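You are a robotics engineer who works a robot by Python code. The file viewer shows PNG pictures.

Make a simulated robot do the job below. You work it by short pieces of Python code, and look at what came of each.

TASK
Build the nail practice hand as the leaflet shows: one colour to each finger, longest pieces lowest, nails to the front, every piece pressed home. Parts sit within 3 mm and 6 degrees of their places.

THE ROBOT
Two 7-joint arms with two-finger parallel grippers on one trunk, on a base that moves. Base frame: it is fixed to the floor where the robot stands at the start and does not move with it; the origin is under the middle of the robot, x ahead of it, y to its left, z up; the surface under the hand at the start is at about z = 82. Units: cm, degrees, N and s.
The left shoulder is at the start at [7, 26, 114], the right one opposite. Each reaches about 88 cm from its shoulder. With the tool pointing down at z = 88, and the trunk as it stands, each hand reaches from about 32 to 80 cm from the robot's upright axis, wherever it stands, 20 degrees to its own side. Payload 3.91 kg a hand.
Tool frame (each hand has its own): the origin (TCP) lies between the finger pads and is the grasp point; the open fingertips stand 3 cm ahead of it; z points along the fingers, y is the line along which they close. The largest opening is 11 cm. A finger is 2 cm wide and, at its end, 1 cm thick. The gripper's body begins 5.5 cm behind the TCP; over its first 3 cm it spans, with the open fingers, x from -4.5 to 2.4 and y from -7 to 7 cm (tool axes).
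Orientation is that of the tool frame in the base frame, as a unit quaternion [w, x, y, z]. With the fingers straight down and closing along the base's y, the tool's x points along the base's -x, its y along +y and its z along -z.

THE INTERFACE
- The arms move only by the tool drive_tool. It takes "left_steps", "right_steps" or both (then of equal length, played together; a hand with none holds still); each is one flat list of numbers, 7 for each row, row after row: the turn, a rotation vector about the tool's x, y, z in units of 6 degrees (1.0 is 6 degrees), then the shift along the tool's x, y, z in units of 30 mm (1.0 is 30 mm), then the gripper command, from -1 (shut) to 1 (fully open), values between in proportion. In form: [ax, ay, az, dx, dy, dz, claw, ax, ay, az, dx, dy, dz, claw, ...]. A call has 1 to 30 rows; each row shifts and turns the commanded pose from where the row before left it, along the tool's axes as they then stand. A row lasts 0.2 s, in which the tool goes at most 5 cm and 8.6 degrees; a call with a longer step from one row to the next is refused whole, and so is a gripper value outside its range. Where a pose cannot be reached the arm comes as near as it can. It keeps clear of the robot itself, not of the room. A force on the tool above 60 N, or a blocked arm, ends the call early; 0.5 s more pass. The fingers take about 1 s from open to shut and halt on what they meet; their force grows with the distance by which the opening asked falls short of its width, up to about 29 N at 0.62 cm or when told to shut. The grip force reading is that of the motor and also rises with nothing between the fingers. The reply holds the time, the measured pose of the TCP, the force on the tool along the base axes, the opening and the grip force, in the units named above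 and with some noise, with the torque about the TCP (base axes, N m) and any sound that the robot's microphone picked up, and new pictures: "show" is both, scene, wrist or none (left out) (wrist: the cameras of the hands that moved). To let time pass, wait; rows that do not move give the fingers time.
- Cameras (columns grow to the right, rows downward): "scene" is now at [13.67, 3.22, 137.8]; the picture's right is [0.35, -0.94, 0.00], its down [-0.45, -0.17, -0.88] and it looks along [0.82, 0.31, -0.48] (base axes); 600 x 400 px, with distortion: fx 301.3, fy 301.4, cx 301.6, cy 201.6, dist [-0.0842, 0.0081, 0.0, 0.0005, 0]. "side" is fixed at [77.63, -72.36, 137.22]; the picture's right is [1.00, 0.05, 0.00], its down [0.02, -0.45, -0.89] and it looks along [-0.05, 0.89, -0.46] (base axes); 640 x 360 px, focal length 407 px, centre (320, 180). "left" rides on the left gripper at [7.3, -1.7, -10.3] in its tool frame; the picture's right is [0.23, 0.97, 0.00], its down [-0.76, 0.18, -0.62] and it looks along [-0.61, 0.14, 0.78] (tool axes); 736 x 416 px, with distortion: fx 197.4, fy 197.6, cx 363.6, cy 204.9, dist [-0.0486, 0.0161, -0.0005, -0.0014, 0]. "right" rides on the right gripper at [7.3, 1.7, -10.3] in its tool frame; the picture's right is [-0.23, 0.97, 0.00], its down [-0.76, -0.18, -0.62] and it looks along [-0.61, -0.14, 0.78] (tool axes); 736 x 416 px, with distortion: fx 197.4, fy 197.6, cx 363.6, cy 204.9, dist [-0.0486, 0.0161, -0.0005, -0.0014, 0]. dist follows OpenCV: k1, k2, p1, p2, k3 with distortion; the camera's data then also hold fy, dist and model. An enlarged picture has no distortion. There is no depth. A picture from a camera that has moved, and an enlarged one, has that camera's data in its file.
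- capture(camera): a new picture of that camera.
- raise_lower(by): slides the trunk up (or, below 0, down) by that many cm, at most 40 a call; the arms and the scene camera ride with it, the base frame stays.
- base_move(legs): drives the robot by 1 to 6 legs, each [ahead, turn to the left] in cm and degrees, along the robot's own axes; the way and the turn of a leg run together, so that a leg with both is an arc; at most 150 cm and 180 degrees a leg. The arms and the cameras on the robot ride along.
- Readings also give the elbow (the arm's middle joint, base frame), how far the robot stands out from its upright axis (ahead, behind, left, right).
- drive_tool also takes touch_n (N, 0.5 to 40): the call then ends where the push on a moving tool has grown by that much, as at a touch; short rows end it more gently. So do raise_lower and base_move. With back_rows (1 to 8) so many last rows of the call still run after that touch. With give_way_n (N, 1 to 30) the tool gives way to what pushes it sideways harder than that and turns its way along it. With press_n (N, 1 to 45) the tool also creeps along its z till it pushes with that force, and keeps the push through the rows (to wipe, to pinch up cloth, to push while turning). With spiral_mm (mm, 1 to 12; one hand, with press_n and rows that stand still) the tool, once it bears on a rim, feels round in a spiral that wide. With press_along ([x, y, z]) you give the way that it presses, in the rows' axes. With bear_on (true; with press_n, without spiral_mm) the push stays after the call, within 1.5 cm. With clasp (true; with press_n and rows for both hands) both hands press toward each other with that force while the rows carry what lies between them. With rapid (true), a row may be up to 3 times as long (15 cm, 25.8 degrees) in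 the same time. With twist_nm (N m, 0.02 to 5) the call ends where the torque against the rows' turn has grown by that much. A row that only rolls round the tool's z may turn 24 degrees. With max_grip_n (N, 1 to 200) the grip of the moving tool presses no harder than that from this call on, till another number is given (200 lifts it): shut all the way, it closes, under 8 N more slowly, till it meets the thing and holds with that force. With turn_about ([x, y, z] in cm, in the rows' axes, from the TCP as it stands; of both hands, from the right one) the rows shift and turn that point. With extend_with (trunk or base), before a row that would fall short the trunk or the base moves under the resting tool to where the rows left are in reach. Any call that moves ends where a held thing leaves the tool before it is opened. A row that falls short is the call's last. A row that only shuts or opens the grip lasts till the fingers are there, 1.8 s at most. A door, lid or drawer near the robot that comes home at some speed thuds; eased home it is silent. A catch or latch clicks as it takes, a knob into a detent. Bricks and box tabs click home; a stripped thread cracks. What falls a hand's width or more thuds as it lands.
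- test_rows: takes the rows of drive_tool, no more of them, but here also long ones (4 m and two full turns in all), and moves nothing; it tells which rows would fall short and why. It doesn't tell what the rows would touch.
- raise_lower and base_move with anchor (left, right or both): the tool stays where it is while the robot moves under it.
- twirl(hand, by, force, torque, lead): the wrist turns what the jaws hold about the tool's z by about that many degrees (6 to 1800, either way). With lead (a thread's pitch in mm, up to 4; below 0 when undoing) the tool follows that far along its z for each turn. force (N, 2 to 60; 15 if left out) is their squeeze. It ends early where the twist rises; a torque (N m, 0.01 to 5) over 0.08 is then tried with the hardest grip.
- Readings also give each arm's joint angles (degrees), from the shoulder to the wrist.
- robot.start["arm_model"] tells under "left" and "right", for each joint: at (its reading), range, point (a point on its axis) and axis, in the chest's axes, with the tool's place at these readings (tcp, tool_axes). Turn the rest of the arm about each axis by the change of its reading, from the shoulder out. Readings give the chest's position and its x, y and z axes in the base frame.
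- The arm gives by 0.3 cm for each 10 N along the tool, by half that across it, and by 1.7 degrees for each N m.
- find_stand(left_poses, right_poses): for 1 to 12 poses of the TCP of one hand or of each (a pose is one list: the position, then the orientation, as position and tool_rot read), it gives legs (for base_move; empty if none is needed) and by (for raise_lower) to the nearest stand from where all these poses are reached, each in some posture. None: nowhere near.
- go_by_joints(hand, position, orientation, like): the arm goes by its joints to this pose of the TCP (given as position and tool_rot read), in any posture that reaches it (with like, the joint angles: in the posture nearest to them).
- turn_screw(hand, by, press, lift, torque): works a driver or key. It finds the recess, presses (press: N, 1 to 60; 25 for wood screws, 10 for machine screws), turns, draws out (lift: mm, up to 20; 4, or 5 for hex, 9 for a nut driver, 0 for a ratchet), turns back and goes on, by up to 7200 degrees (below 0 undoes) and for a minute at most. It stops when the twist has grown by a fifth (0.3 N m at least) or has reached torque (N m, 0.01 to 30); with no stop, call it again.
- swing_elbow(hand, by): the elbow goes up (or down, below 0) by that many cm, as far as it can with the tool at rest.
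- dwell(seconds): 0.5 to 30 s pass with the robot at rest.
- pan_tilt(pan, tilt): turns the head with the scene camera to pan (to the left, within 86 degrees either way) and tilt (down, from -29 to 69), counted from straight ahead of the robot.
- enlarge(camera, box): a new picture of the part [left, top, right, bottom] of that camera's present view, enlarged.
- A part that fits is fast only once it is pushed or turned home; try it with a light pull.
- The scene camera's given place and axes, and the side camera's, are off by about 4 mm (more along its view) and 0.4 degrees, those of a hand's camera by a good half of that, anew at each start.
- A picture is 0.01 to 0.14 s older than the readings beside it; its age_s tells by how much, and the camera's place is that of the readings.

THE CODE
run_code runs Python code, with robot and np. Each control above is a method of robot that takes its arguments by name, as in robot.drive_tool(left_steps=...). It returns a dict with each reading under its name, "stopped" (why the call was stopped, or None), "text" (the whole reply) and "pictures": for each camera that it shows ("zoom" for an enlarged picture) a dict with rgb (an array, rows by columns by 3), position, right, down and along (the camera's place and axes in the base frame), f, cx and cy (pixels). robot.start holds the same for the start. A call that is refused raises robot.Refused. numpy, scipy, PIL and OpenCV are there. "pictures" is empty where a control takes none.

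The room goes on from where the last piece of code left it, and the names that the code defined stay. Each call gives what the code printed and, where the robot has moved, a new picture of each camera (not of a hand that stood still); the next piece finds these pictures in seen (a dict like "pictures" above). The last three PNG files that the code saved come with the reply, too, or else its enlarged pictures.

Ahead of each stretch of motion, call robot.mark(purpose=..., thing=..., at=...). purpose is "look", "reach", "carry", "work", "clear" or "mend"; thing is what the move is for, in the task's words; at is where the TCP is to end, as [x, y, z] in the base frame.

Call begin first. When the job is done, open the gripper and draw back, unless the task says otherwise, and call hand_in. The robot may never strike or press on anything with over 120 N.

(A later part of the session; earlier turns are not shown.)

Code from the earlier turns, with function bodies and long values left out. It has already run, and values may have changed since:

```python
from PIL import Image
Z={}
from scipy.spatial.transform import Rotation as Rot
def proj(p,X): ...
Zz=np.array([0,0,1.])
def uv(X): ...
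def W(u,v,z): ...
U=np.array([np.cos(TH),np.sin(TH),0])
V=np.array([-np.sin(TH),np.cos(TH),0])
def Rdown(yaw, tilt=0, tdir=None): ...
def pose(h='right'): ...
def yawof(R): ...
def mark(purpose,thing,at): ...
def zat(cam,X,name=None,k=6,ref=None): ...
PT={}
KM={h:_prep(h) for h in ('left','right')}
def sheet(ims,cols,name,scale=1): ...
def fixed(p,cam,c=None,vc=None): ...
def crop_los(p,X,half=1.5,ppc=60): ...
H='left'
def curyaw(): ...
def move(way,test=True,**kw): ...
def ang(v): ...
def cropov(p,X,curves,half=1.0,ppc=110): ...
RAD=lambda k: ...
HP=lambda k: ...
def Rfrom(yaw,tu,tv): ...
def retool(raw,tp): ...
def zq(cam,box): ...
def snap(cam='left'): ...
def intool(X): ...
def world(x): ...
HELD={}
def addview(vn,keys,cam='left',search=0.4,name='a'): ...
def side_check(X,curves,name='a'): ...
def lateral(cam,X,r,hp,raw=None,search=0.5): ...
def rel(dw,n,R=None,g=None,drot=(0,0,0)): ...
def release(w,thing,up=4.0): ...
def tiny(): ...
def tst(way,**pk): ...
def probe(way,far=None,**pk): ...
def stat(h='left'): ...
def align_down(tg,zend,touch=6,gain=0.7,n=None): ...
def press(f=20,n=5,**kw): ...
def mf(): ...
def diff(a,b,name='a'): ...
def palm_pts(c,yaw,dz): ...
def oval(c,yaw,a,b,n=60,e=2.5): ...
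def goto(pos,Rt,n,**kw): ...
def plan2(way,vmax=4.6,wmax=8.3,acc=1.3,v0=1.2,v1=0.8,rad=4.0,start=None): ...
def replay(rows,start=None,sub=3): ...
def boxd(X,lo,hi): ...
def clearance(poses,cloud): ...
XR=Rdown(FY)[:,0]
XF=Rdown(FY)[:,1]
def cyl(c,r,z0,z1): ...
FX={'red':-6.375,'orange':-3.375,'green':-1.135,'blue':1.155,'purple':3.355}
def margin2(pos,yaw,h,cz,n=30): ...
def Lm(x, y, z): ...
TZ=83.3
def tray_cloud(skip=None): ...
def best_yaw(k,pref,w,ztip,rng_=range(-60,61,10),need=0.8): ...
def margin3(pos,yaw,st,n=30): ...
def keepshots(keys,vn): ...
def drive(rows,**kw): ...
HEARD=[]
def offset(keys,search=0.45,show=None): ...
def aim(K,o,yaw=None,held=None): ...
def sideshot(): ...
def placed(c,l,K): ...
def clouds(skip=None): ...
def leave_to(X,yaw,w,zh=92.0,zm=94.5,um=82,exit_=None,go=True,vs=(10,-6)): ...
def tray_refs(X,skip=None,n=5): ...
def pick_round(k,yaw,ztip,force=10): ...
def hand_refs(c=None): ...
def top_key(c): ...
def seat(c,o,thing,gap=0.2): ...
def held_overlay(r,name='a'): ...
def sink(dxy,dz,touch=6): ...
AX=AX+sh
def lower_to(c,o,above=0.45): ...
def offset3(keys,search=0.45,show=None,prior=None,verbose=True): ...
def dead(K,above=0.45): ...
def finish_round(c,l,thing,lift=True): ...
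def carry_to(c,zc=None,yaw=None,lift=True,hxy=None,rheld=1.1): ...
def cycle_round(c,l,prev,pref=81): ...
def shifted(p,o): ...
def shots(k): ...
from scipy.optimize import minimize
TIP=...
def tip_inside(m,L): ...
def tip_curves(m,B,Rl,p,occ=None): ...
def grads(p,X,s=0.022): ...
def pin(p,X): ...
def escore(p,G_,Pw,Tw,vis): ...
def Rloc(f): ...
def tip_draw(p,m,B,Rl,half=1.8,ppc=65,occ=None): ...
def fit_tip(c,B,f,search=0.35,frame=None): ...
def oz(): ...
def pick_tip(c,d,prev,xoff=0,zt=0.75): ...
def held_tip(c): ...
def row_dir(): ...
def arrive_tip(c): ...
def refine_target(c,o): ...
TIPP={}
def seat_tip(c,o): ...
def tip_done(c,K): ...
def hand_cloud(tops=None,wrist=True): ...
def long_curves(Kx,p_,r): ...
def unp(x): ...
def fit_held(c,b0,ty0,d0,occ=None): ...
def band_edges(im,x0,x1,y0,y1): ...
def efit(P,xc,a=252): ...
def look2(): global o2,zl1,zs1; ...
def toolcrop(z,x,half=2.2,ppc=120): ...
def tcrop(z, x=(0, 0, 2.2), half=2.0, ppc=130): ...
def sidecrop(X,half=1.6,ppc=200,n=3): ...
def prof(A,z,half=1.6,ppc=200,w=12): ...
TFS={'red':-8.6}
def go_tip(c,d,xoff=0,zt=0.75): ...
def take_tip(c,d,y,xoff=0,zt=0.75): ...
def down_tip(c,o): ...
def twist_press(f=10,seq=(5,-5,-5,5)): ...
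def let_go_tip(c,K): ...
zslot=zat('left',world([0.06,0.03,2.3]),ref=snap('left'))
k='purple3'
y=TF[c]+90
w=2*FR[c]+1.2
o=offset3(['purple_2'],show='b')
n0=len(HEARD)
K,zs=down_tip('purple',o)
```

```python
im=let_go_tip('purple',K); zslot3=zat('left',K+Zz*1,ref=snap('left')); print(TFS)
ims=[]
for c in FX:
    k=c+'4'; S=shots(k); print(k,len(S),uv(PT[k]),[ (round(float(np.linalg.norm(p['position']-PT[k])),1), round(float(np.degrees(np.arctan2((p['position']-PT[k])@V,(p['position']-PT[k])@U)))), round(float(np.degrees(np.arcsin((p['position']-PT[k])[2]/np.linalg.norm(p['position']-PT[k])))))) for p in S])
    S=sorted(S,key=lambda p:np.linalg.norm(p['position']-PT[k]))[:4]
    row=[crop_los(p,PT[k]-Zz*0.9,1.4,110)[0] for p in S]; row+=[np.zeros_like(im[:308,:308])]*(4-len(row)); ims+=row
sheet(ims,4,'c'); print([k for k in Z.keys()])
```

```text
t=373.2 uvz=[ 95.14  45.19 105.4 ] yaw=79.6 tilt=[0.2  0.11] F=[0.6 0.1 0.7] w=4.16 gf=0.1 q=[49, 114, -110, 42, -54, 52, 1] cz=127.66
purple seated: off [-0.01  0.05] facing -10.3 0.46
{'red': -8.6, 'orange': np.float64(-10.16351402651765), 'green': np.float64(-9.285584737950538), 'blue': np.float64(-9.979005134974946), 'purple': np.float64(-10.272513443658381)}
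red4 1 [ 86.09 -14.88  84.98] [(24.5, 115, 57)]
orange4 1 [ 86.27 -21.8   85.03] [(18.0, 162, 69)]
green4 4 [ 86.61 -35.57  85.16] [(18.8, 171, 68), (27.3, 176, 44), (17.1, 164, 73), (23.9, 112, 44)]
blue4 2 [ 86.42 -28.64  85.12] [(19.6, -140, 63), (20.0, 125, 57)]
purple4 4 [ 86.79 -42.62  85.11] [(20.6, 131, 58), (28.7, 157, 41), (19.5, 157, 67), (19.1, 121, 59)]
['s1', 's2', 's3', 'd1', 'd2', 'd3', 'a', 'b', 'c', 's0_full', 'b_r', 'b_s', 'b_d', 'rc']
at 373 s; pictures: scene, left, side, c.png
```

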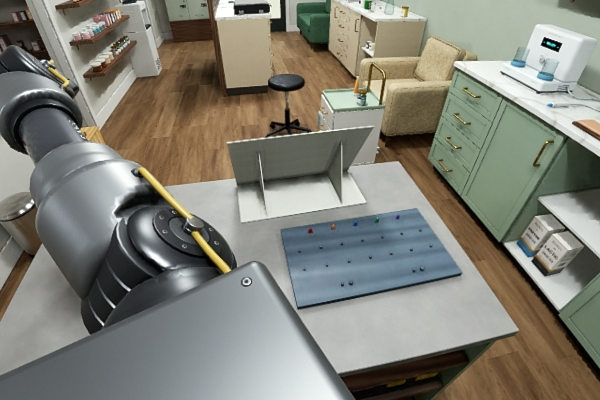

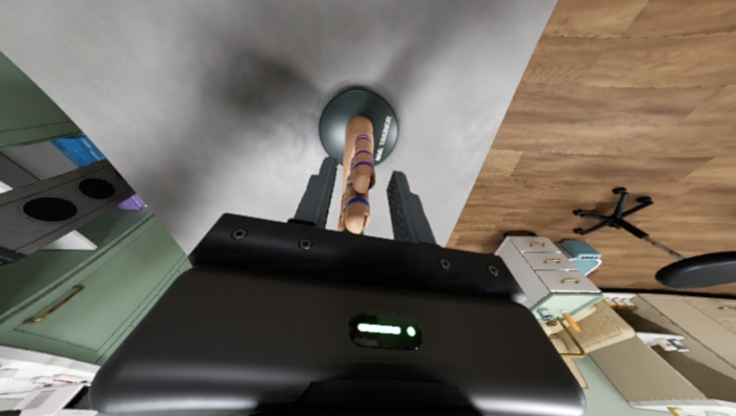

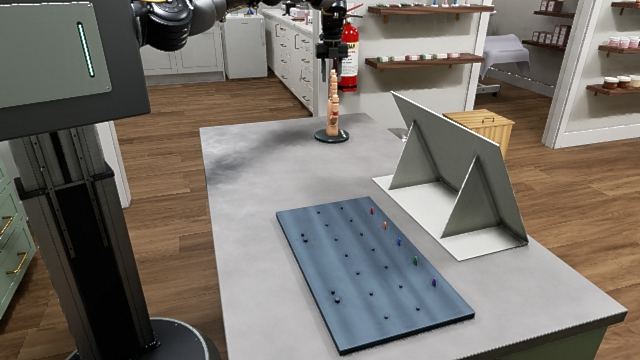

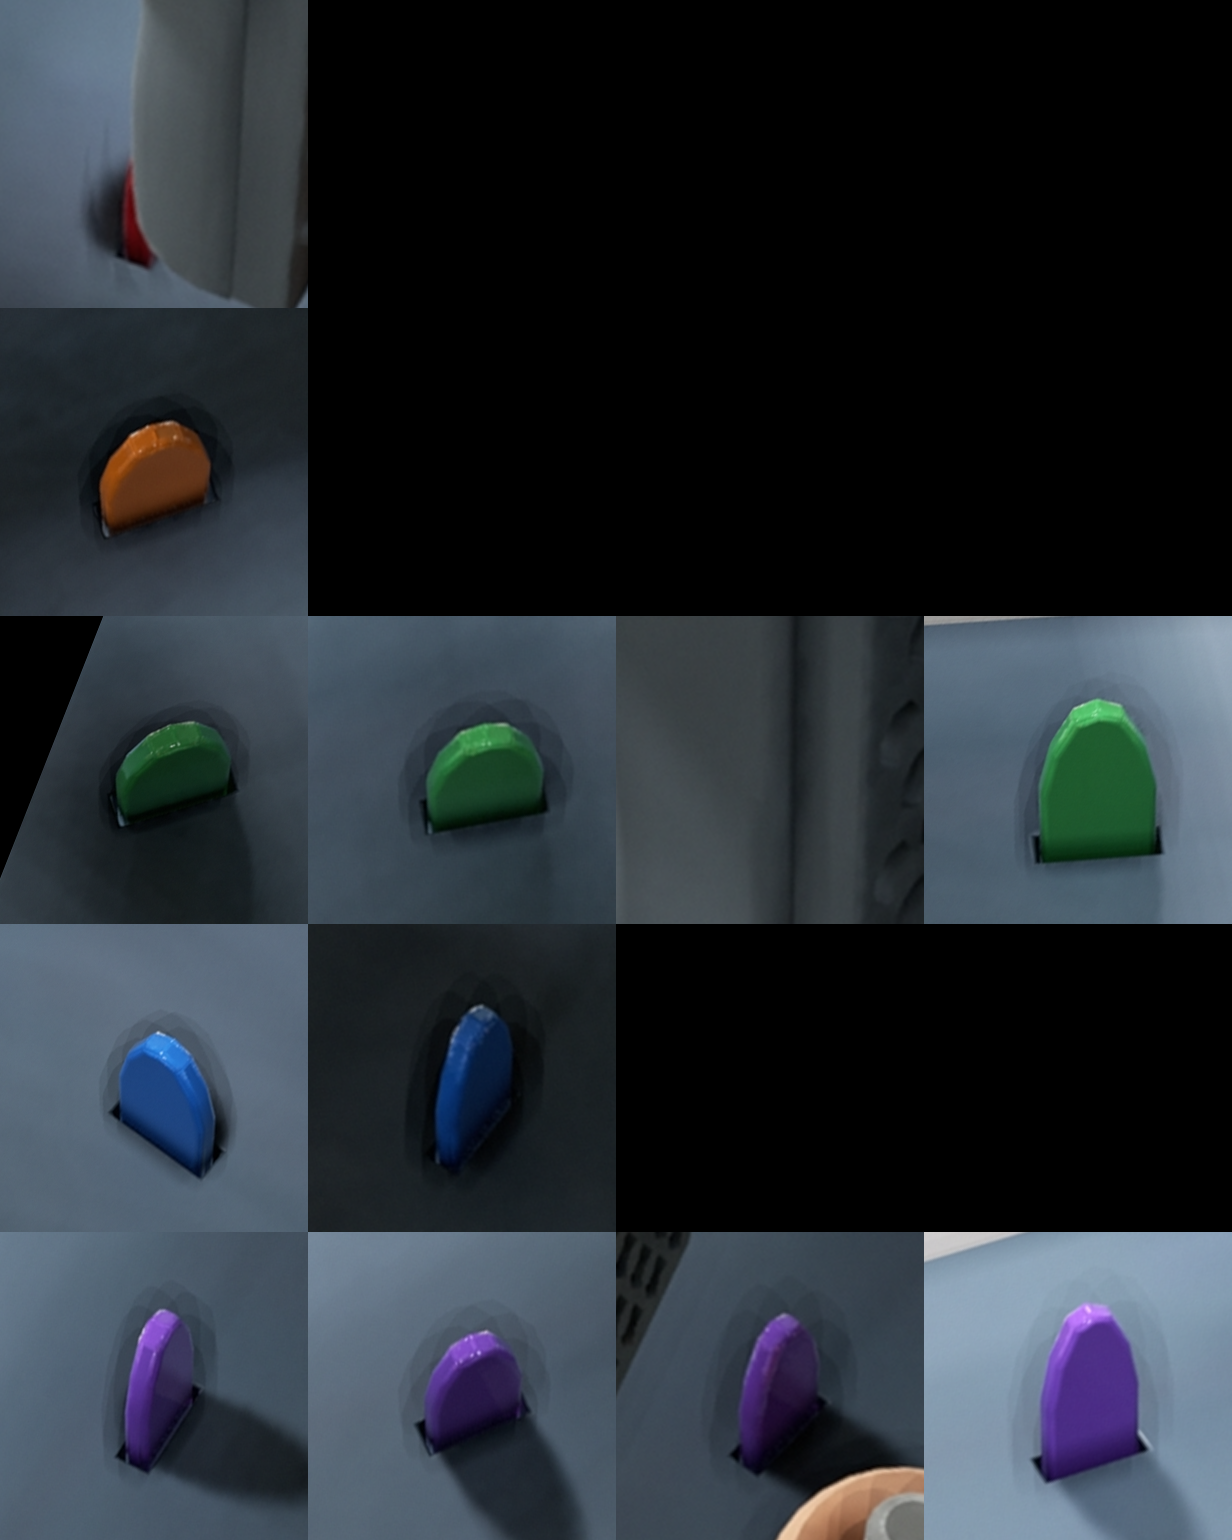

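```python
import os,glob
print(os.getcwd()); print([(f,Image.open(f).size) for f in sorted(glob.glob('*.png'),key=os.path.getmtime)])
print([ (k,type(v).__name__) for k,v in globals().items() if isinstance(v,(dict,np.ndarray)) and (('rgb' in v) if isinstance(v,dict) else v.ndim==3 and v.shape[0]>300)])
```

```text
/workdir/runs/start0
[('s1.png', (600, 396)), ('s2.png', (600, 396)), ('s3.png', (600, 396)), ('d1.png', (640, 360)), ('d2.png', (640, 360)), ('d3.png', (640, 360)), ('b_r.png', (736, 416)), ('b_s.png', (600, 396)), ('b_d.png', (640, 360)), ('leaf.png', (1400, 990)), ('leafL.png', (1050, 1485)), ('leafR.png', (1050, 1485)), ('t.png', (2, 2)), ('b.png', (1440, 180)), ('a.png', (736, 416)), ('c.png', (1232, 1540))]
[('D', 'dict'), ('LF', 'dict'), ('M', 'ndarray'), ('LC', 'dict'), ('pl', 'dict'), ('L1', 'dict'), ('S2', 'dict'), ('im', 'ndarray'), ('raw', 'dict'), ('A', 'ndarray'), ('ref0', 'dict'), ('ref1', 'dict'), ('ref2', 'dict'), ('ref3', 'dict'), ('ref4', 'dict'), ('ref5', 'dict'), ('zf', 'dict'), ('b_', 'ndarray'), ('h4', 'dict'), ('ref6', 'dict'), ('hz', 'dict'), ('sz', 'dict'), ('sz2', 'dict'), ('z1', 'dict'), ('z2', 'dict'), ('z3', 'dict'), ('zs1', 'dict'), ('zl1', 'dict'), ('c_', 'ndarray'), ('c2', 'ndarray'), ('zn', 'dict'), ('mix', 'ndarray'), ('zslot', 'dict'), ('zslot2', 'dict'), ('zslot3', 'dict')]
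at 373 s; pictures: none, as the robot has not moved
```

View /workdir/runs/start0/leaf.png

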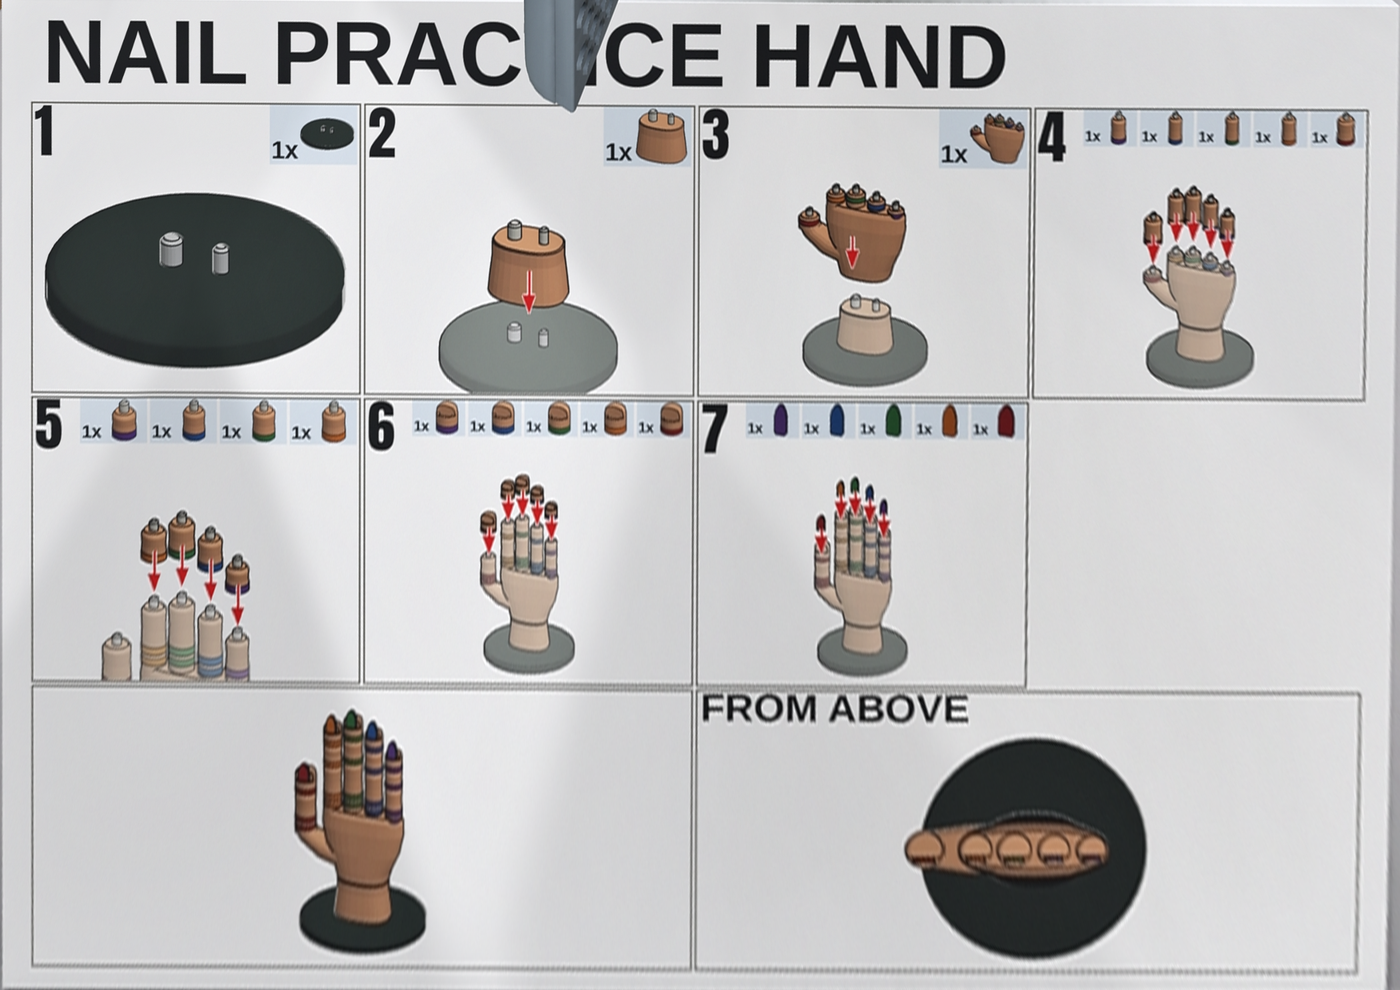

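View /workdir/runs/start0/leafR.png

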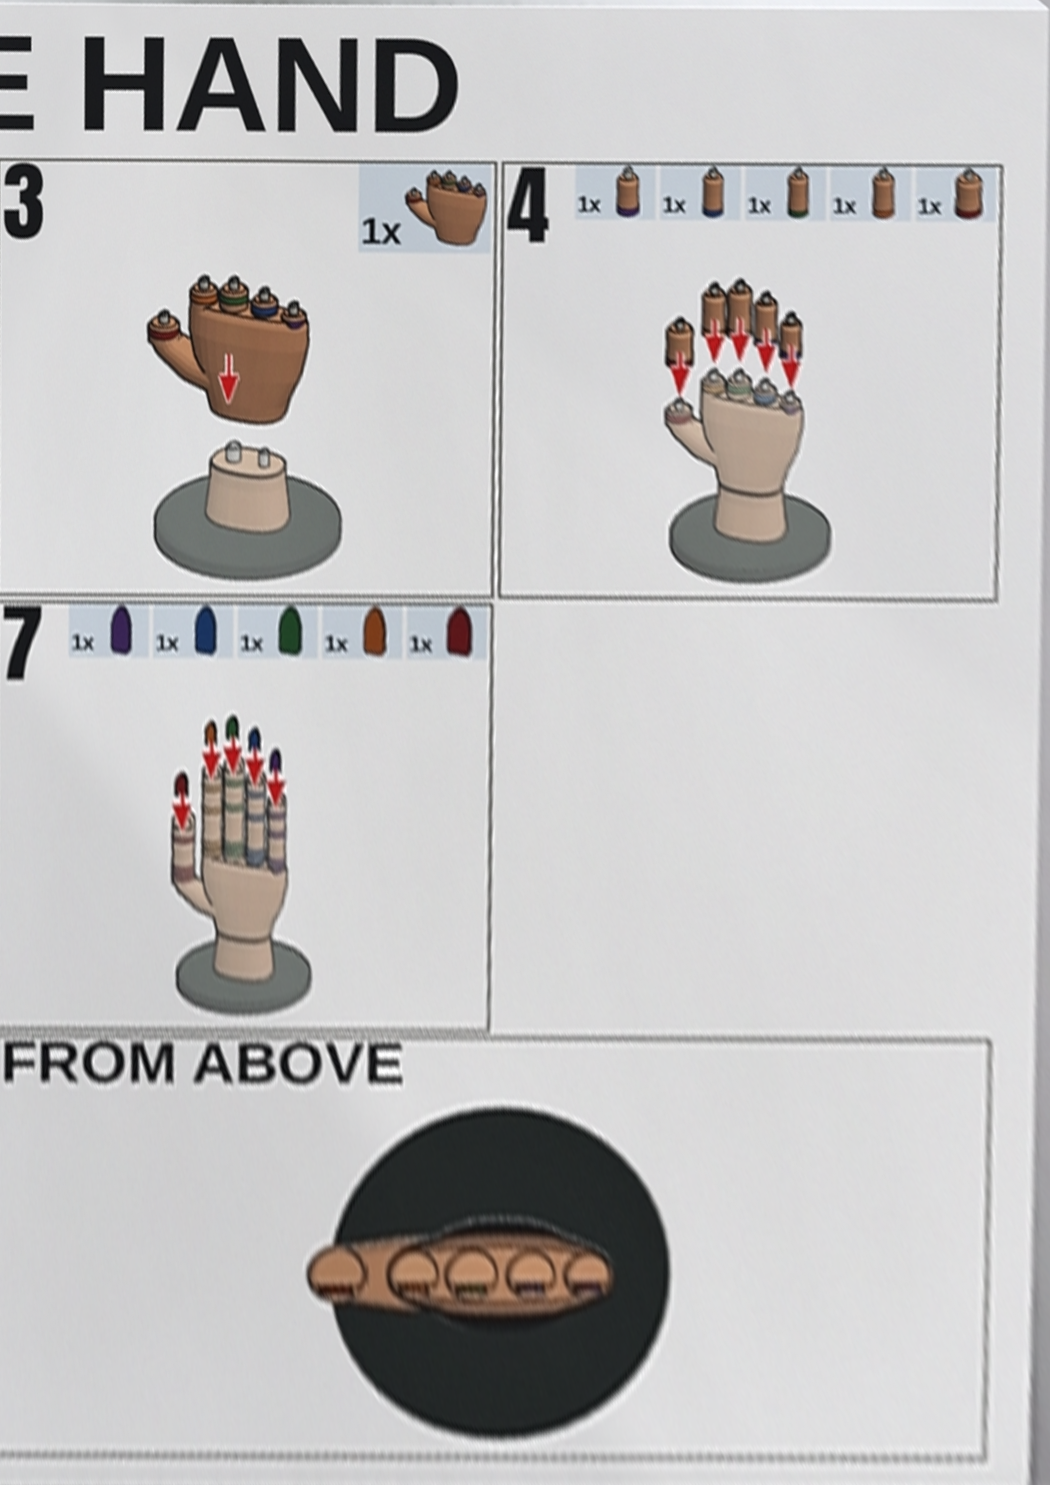

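```python
L=Image.open('leaf.png'); LR=Image.open('leafR.png')
a=np.array(L.crop((285,700,415,830)).resize((780,780),Image.BICUBIC)); b=np.array(LR.crop((90,595,490,665)).resize((1200,210),Image.BICUBIC)); c2_=np.array(LR.crop((160,700,300,840)).resize((780,780),Image.BICUBIC))
S_=np.zeros((990,1560,3),np.uint8); S_[:780,:780]=a[...,:3]; S_[:780,780:]=c2_[...,:3]; S_[780:,:1200]=b[...,:3]; Image.fromarray(S_).save('a.png')
p=fixed(zslot,'left'); tp=zslot['tcp']; Bq=tp[0]+tp[1]@np.array([0.06,0.03,3.75]); Rl=Rloc(yawof(tp[1])-90+11)
m=TIP['blue']; cur=[]
for dz in (0,0.3,0.5,0.7):
    cur.append(Bq+np.linspace((m['f'],-m['sw'],1.58-dz),(m['f']+.33,-m['sw'],1.58-dz),10)@Rl.T)
im1=crop_los(p,Bq+Zz*1.5+Rl[:,0]*0.4,1.0,300)[0]; im2=cropov(p,Bq+Zz*1.5+Rl[:,0]*0.4,cur,1.0,300)
sheet([im1,im2],2,'b')
```

```text
at 373 s; pictures: a.png, b.png
```

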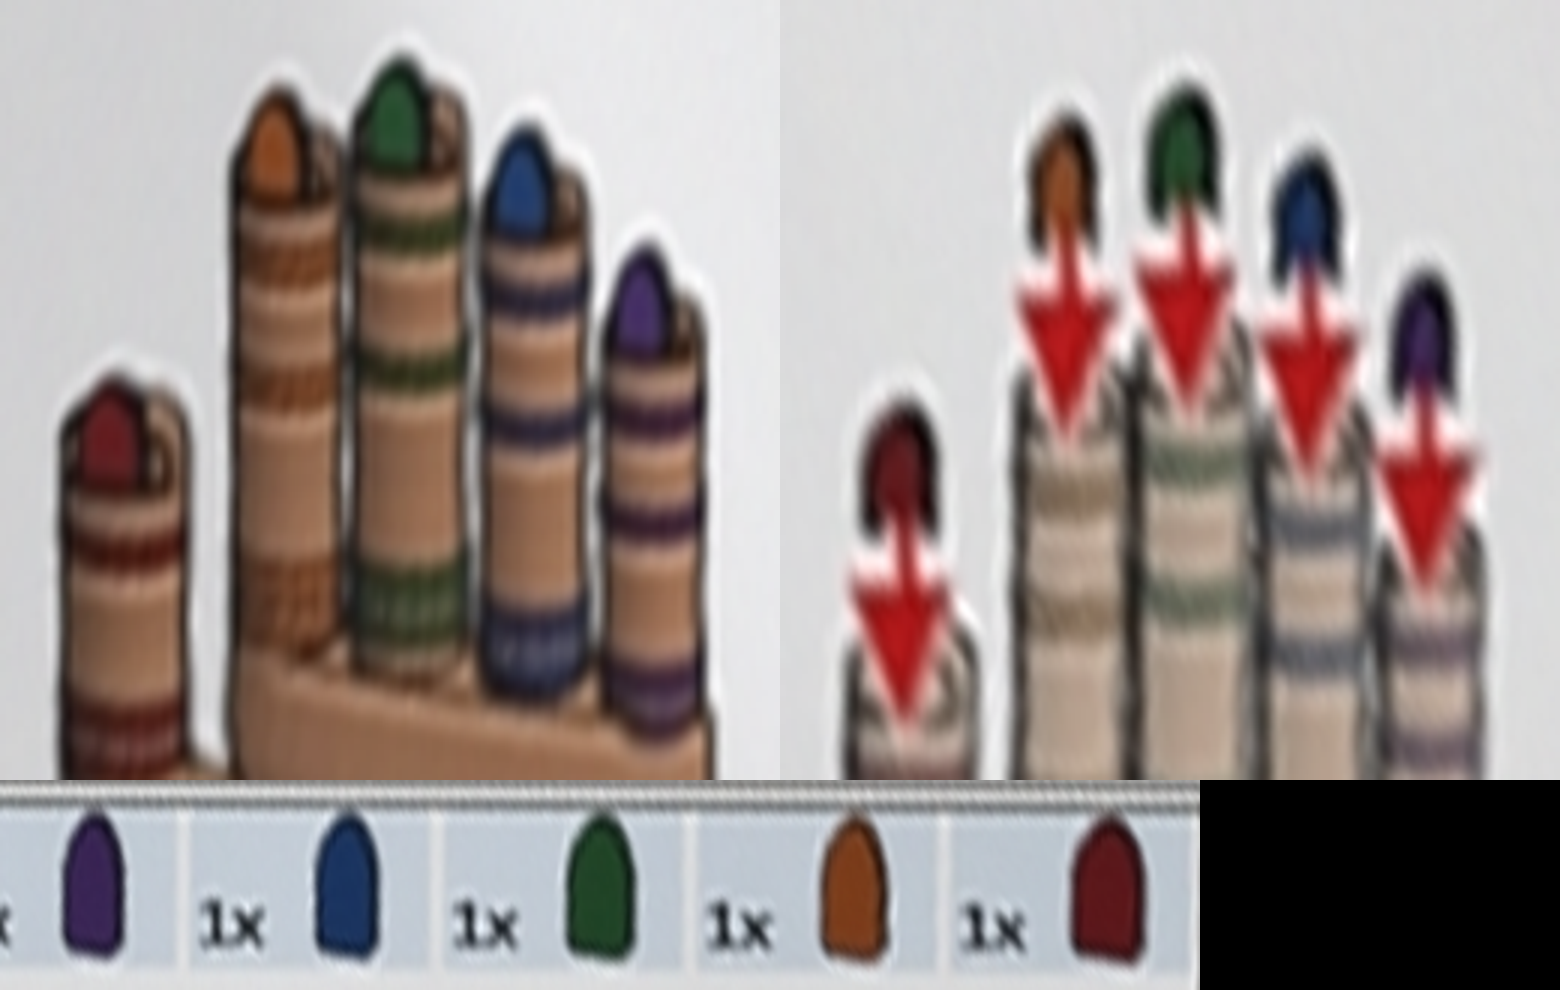

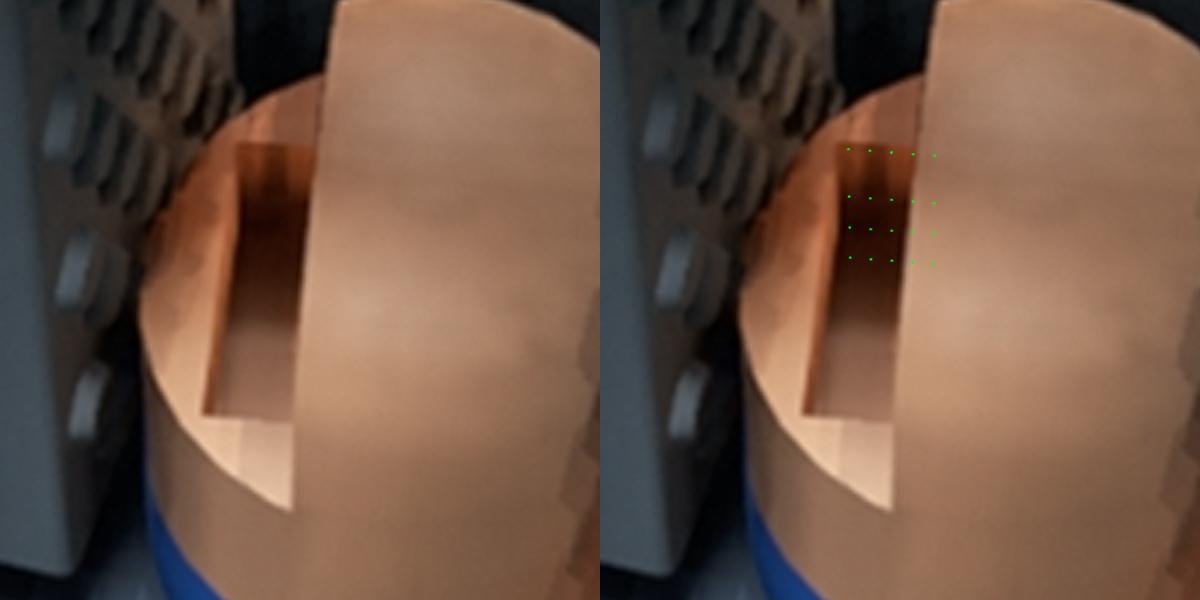

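```python
print(robot.start['arm_model']['left'][-1] if isinstance(robot.start['arm_model']['left'],list) else KM['left'][5])
def longrows(seq):
    p,R=pose(H); y=curyaw(); rows=[]
    for X,yw in seq:
        n=max(1,int(np.ceil(abs(yw-y)/90)))
        for i in range(n):
            R1=Rdown(y+(yw-y)*(i+1)/n); p1=p+(X-p)/(n-i)
            rows+=[float(a) for a in np.degrees(Rot.from_matrix(R.T@R1).as_rotvec())/6]+[float(a) for a in R.T@(p1-p)/3]+[0.]; p,R=p1,R1
        y=yw
    return robot.test_rows(left_steps=rows)['text']
SL={c:TIPP[c]+XF*(TIP[c]['f']+0.165)+Zz*1.58 for c in FX}; print({c:uv(SL[c]) for c in FX})
ex=np.r_[(AX-XR*9.5)[:2],106.4]
pre=[(ex,79.6),(W(84,10,96),0),(W(85,-6,92.5),-60),(np.r_[PT['red4'][:2],90.6],-88.5),(np.r_[PT['red4'][:2],87.5],-88.5),(np.r_[PT['red4'][:2],91],-88.5),(W(85,2,94),-92)]
for c in FX:
    print(c,longrows(pre+[(np.r_[(AX-XR*12)[:2],SL[c][2]+8],-99),(SL[c]+Zz*8,-99),(SL[c]+Zz*4.4,-101)])[:250])
```

```text
[[ -66.  170.]
 [ -23.  147.]
 [-147.  147.]
 [   2.  144.]
 [ -84.   84.]
 [-115.  115.]
 [-172.  172.]]
{'red': array([94.3 , 35.55, 98.76]), 'orange': array([ 94.66,  38.51, 105.17]), 'green': array([ 95.03,  40.7 , 106.29]), 'blue': array([ 95.34,  42.99, 105.4 ]), 'purple': array([ 95.66,  45.17, 103.42])}
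red every row is in reach
orange every row is in reach
green every row is in reach
blue every row is in reach
purple every row is in reach
at 373 s; pictures: scene, side
```

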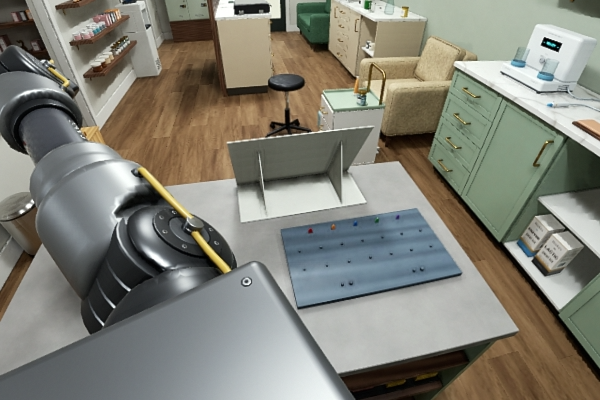

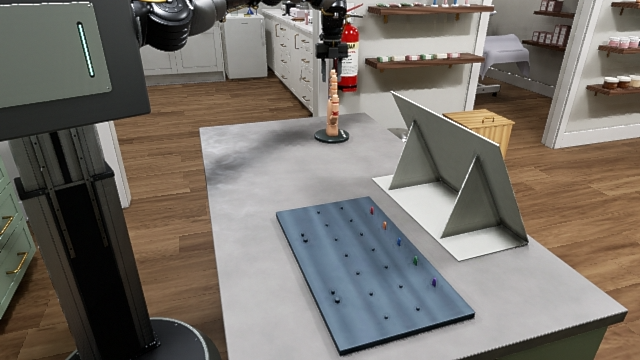

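```python
NY=-88.5
mark('reach','red nail',np.r_[PT['red4'][:2],87.55]); leave_to(PT['red4'],NY,1.8,zh=90.8,far=np.r_[PT['red4'][:2],87.5])
ref=snap('left'); zn0=zat('left',PT['red4']-Zz*0.8,ref=ref); zs0=zat('side',PT['red4'],ref=snap('side'))
NV={'red':[zn0]}
for c in ('orange','blue'):
    a,b_=proj(ref['left'],PT[c+'4'])
    if 10<a<726 and 10<b_<230: NV[c]=[zat('left',PT[c+'4']-Zz*0.8,ref=ref)]
sheet([crop_los(fixed(NV[c][0],'left'),PT[c+'4']-Zz*0.9,1.4,200)[0] for c in NV]+[crop_los(fixed(zs0,'side'),PT['red4']+Zz*0.5,2.8,100)[0]],3,'c')
```

```text
clear [1.04 3.37 4.54]
25 rows; err [ 0.37 -0.1   0.28] t=378.9 uvz=[ 86.47 -14.98  91.08] yaw=-88.4 tilt=[-0.19 -0.13] F=[ 0.1 -0.   0.6] w=1.76 gf=0.0 q=[67, 70, -77, 84, -80, -6, -98] cz=127.65
at 379 s; pictures: scene, left, side, c.png
```

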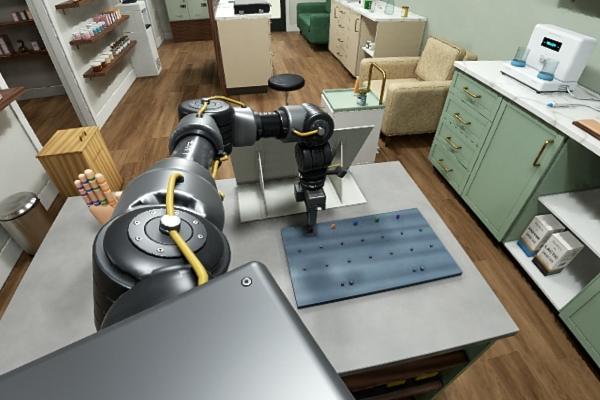

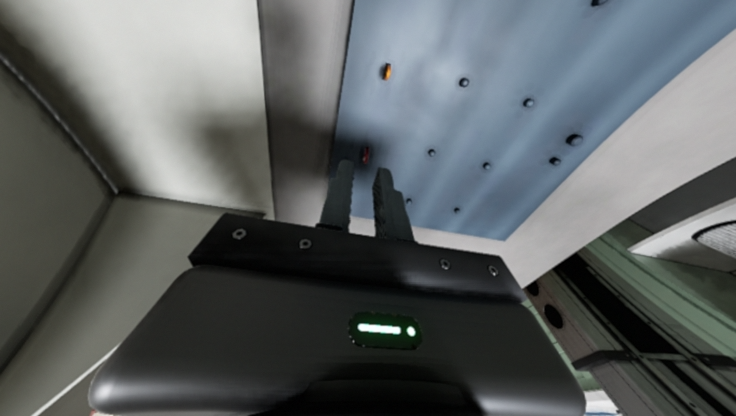

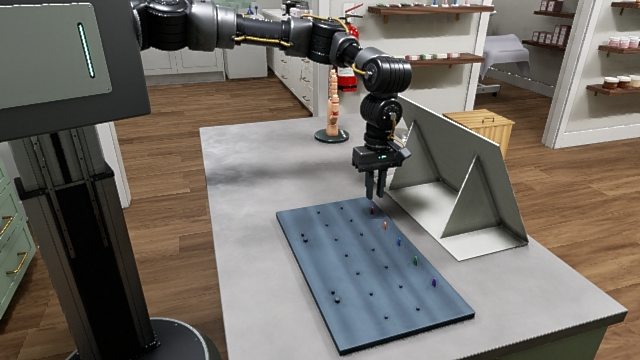

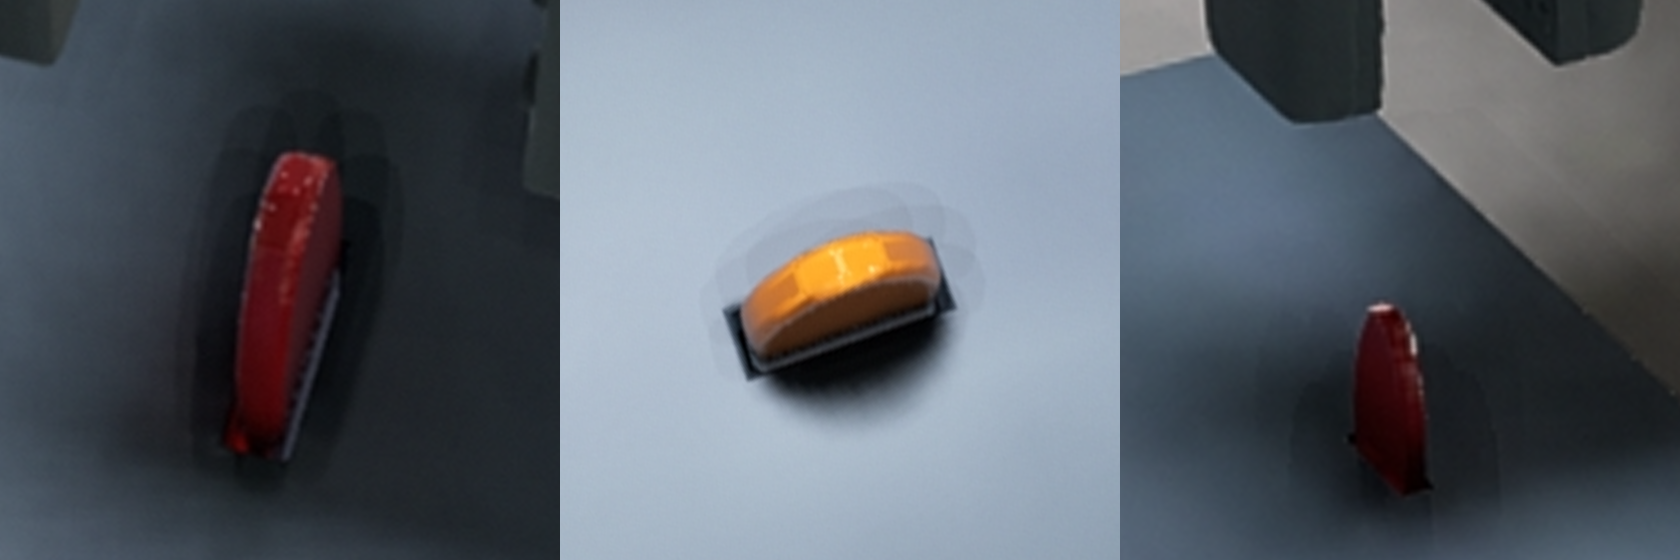

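```python
from scipy.spatial import ConvexHull
def nail_pts(hw,t,Lc,he=1.25,b=0.04):
    th=np.radians([0,20,40,60,80]); P2=np.r_[np.c_[hw*np.cos(th),-he+he*np.sin(th)/np.sin(th[-1])],[[hw,-Lc]]]
    Pi=np.r_[np.c_[(hw-b)*np.cos(th),-he+(he-b)*np.sin(th)/np.sin(th[-1])],[[hw-b,-Lc]]]
    out=[]
    for sg in(1,-1):
        for P_,n in((P2,t/2-b),(Pi,t/2)):
            for ns in(1,-1): out.append(np.c_[np.full(len(P_),ns*n),sg*P_[:,0],P_[:,1]])
    return np.concatenate(out)
def finger_occ(p,w):
    tp=p['tcp']; cam=tp[1].T@(p['position']-tp[0])
    def occ(Pw):
        X=(Pw-tp[0])@tp[1]; d=cam-X; d/=np.linalg.norm(d,axis=1)[:,None]; S=X[:,None]+d[:,None]*np.linspace(0.0,7,90)[None,:,None]
        return ((np.abs(S[...,0])<1.08)&(np.abs(S[...,1])>w/2-0.06)&(np.abs(S[...,1])<w/2+1.5)&(S[...,2]<3.08)).any(1)
    return occ
def nail_sil(p,T,Rl,hw,t,Lc,cut=True,occ=None,step=0.035):
    Pl=nail_pts(hw,t,Lc); Pw=T+Pl@Rl.T; h=ConvexHull(pin(p,Pw)).vertices; A=[];Tn=[];low=[]
    for i,j in zip(h,np.roll(h,-1)):
        l=np.linalg.norm(Pw[j]-Pw[i]); n=max(1,int(round(l/step))); s=(np.arange(n)+.5)/n
        A.append(Pw[i]+s[:,None]*(Pw[j]-Pw[i])); Tn.append(np.tile((Pw[j]-Pw[i])/l,(n,1))); low.append(Pl[i,2]+s*(Pl[j,2]-Pl[i,2])<-Lc+0.12)
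    A=np.concatenate(A); vis=~np.concatenate(low) if cut else np.ones(len(A),bool)
    if occ is not None: vis&=~occ(A)
    return A,np.concatenate(Tn),vis
def mscore(p,G_,Pw,Tw,vis): return escore(p,G_,Pw,Tw,vis)*150/max(vis.sum(),1)
def nail_draw(p,cur,X,half=1.4,ppc=200): return cropov(p,X,[np.repeat(cur[0][cur[2]],2,0)],half,ppc)
def fit_nail_tray(p,T0,hw,t,f=1.5,free=(0,1),search=0.3,occ=None,Lc=1.8):
    x0=np.array([0,0,0,0,0,0.]); free=list(free)
    def unp(x): y=x0.copy(); y[free]=x; return T0+y[0]*U+y[1]*V+y[2]*Zz,Rloc(f+y[5]*50),hw+y[3],t+y[4],Lc+y[2]
    x=np.zeros(len(free))
    for s in(0.05,0.018):
        G_=grads(p,T0,s); cost=lambda x:-mscore(p,G_,*nail_sil(p,*unp(x),occ=occ))
        if s==0.05 and search: g=np.linspace(-search,search,9); x=min((np.r_[a,b_,np.zeros(len(free)-2)] for a in g for b_ in g),key=cost)
        x=minimize(cost,x,method='Nelder-Mead',options=dict(initial_simplex=np.r_[[x],x+s*0.7*np.eye(len(x))],maxfev=60*len(x))).x
    q=unp(x); return q,-cost(x),nail_draw(p,nail_sil(p,*q,occ=occ),q[0]-Zz*0.9)
z=oz(); ims=[]
for c,pp,hw,fr in [('red',fixed(NV['red'][0],'left'),0.57,(0,1,3,4)),('orange',fixed(NV['orange'][0],'left'),0.5,(0,1,3,4,5)),('green',shots('green4')[1],0.53,(0,1,2,3)),('purple',shots('purple4')[1],0.45,(0,1,2,3,4)),('blue',shots('blue4')[0],0.48,(0,1,2,3,4)),('purple',shots('purple4')[3],0.45,(0,1,2,4))]:
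    q,s,im=fit_nail_tray(pp,np.r_[PT[c+'4'][:2],85.1+(z if c in('red','orange') else 0)],hw,0.26,free=fr); ims.append(im)
    print(c,uv(q[0]),'f',round(np.degrees(np.arctan2(q[1][:,0]@V,q[1][:,0]@U)),1),'hw,t,L',np.round(q[2:],3),round(s,2))
sheet(ims,3,'c')
```

```text
red [ 86.12 -14.81  85.06] f 1.5 hw,t,L [0.54 0.26 1.8 ] 0.49
orange [ 86.39 -21.78  85.06] f 1.4 hw,t,L [0.52 0.37 1.8 ] 0.49
green [ 86.33 -35.78  85.05] f 1.5 hw,t,L [0.54 0.26 1.75] 0.4
purple [ 86.84 -42.76  85.03] f 1.5 hw,t,L [0.45 0.3  1.73] 0.5
blue [ 86.41 -28.8   85.06] f 1.5 hw,t,L [0.48 0.27 1.76] 0.42
purple [ 86.82 -42.79  85.06] f 1.5 hw,t,L [0.45 0.27 1.76] 0.44
at 379 s; pictures: c.png
```

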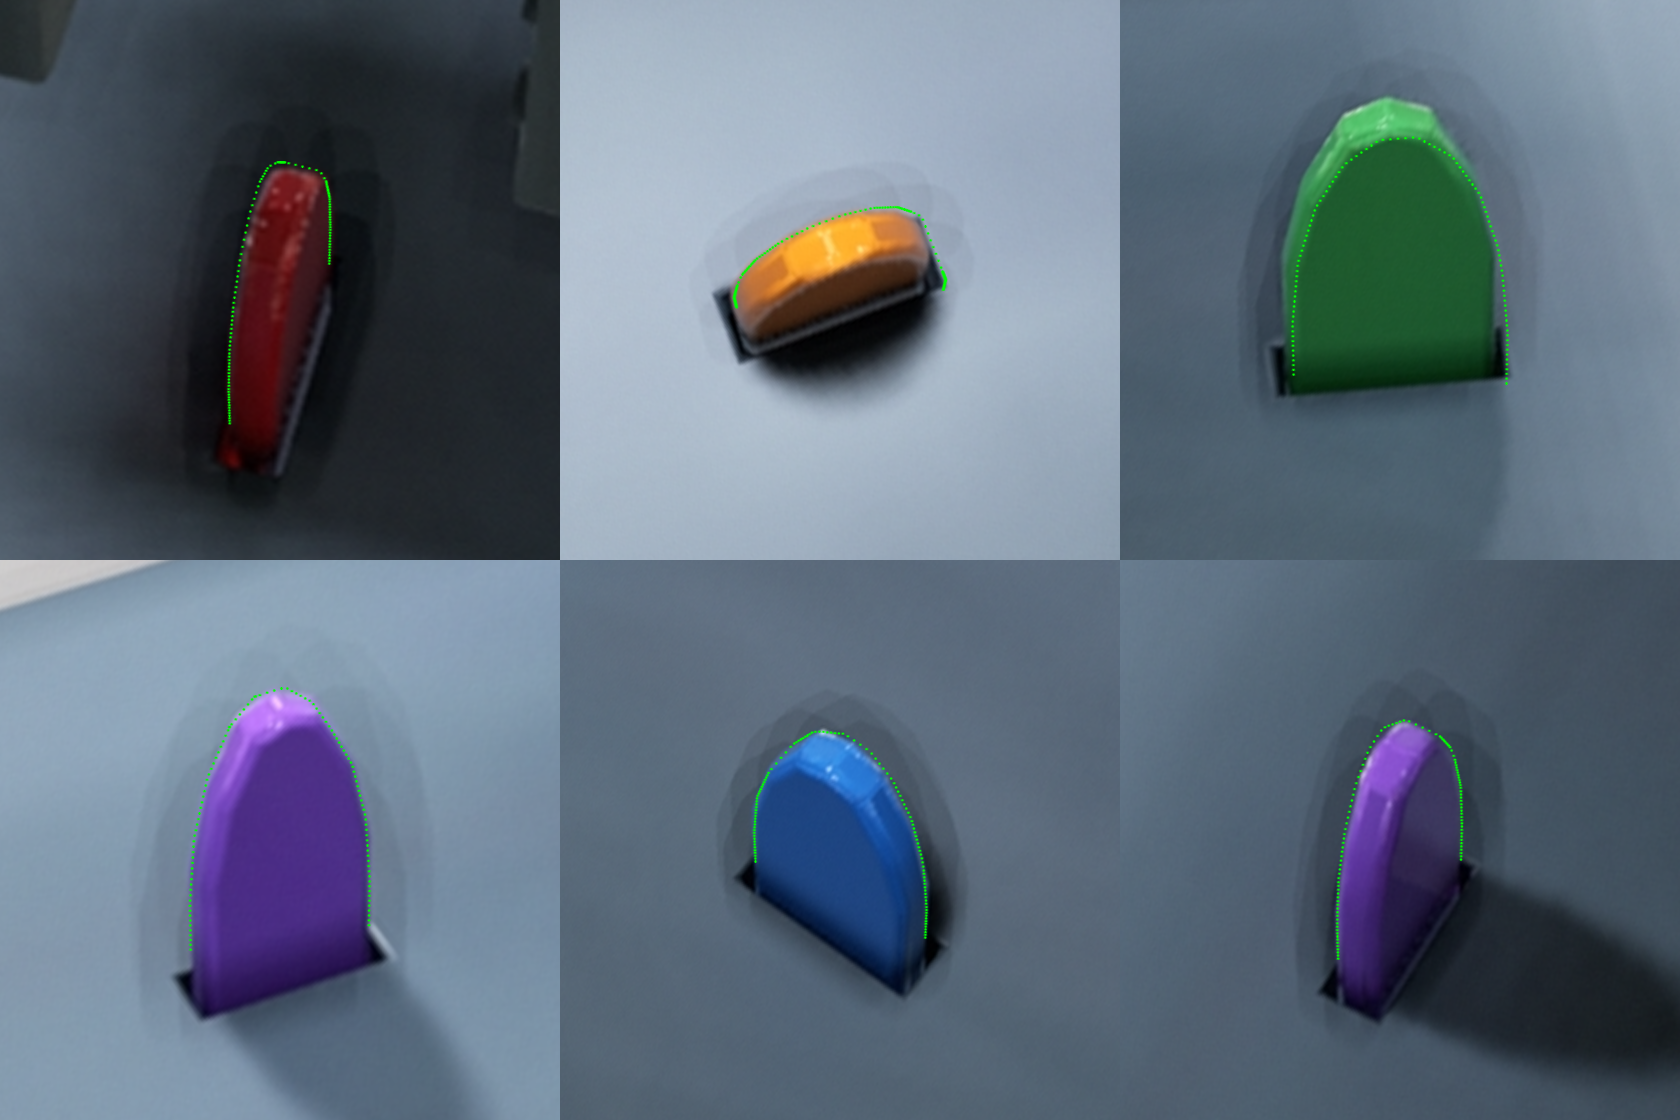

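```python
NHW={'red':0.555,'orange':0.49,'green':0.515,'blue':0.47,'purple':0.44}; NT=0.26
def nailness(p,c,skin=False):
    f=p['rgb'].astype(np.float32); R_,G_,B_=f[...,0],f[...,1],f[...,2]
    a,b,lo,hi={'red':(R_,G_,0.3 if skin else 0.05,0.6),'orange':(R_,B_,0.45 if skin else 0.1,0.7 if skin else 0.5),'green':(G_,R_,0.0 if skin else 0.15,0.3 if skin else 0.38),'blue':(B_,R_,0.15 if skin else 0.28,0.52),'purple':(B_,G_,0.1,0.33)}[c]
    m=np.clip(((a-b)/(a+b+10)-lo)/(hi-lo),0,1); q=dict(p); q['rgb']=np.repeat(((m*6+2.3)**2)[...,None],3,2); return q
def find_nail(c,z,occ=None,search=0.3):
    pp=fixed(zat('left',PT[c+'4']-Zz*0.8,ref=snap('left')),'left'); NV.setdefault(c,[]).append(pp)
    q,s,_=fit_nail_tray(nailness(pp,c),np.r_[PT[c+'4'][:2],85.08+z],NHW[c],NT,search=search,occ=occ,Lc=1.78)
    return q[0],s,nail_draw(pp,nail_sil(pp,*q,occ=occ),q[0]-Zz*0.9)
z=oz(); T,s,im1=find_nail('red',z); print(uv(T),s,z)
assert s>0.35 and np.linalg.norm(uv(T)[:2]-[86.12,-14.81])<0.1
GD=0.5; move([(T+Zz*(3-GD),NY,None)],v1=0.5)
T2,s,im2=find_nail('red',oz(),occ=finger_occ(snap('left')['left'],1.76),search=0.2); print('nail in tool',intool(T2),s)
zs0=zat('side',PT['red4'],ref=snap('side'))
sheet([im1,im2,crop_los(fixed(zs0,'side'),PT['red4']-Zz*0.3,2.0,140)[0]],3,'c')
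```

```text
[ 86.15 -14.8   85.04] 0.537512414943012 -0.04466702788838717
3 rows; err [-0.01 -0.06  0.01] t=379.9 uvz=[ 86.14 -14.86  87.55] yaw=-88.2 tilt=[-0.09 -0.07] F=[-0.3  0.2 -0.1] w=1.76 gf=0.1 q=[66, 70, -83, 83, -73, -6, -98] cz=127.49
nail in tool [-0.06  0.    2.49] 0.49818162064471594
at 380 s; pictures: scene, left, side, c.png
```

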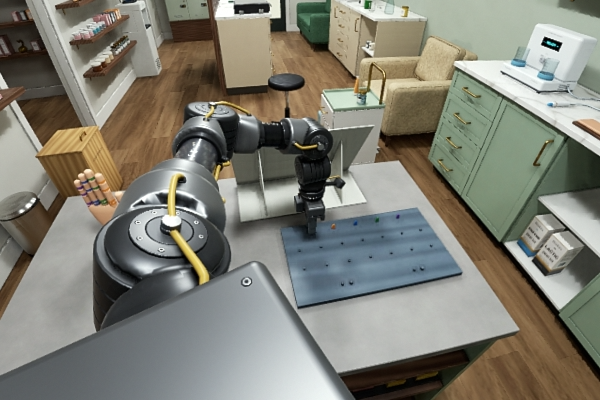

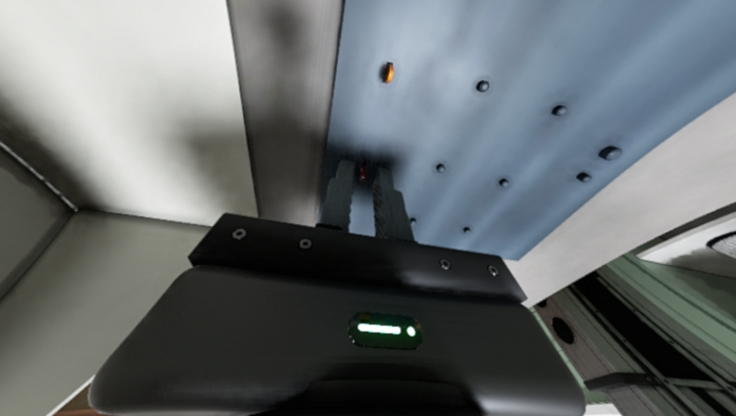

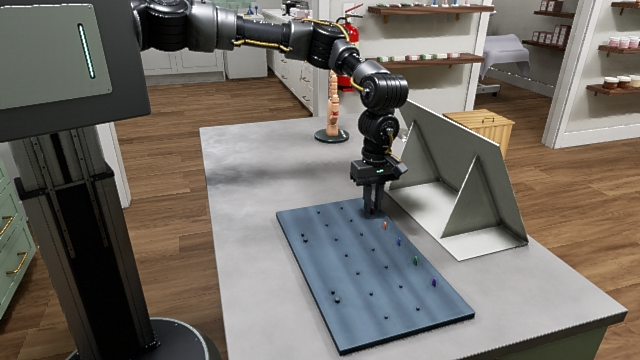

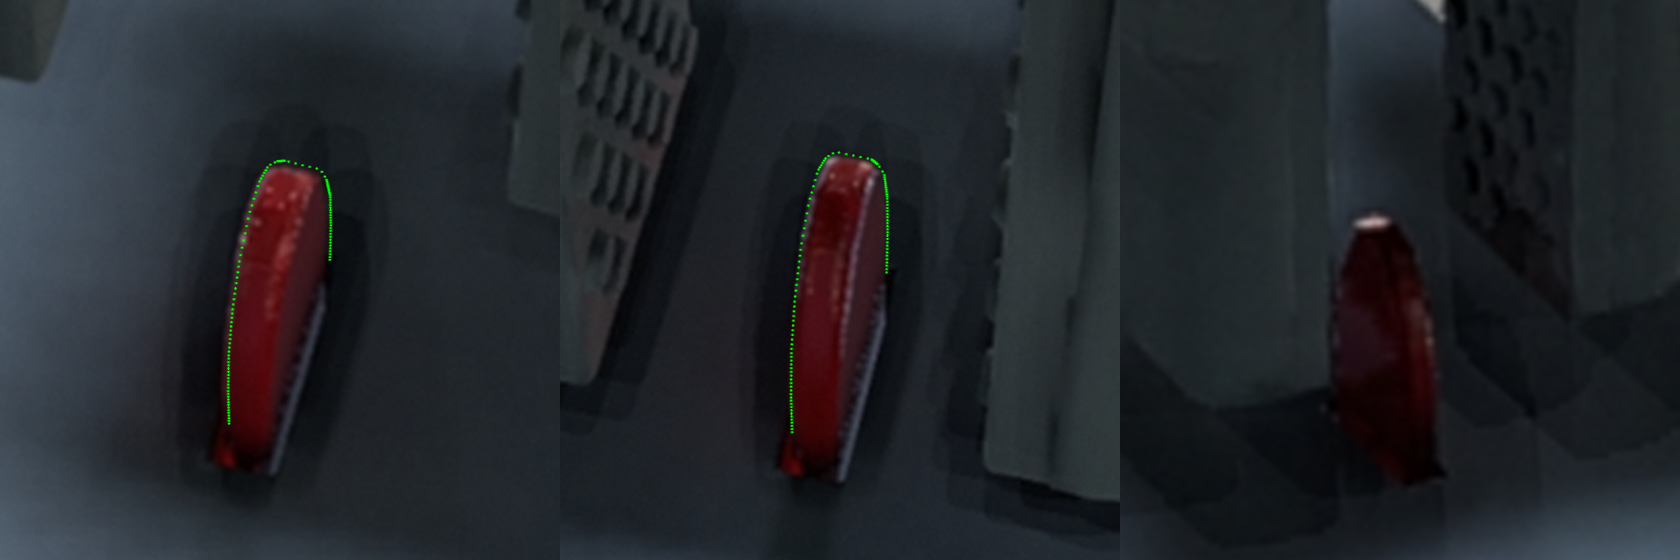

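```python
ps=fixed(zs0,'side'); p,R=pose(H)
def fend(w,z=3.0): return [np.array([world(x) for x in np.linspace(a,b,14)]) for s in(1,-1) for a,b in [((-1,s*w/2,z),(1,s*w/2,z)),((1,s*w/2,z),(1,s*(w/2+1),z)),((-1,s*w/2,z),(-1,s*(w/2+1),z))]]
X=PT['red4']-Zz*0.3; sil=nail_sil(ps,T2,Rloc(1.5),NHW['red'],NT,1.78)
br=dict(ps); br['rgb']=(255*(ps['rgb']/255.)**0.6)
sheet([crop_los(br,X,2.2,170)[0],cropov(br,X,[np.repeat(c,2,0) for c in fend(1.8)]+[sil[0]],2.2,170)],2,'c')
```

```text
at 380 s; pictures: c.png
```

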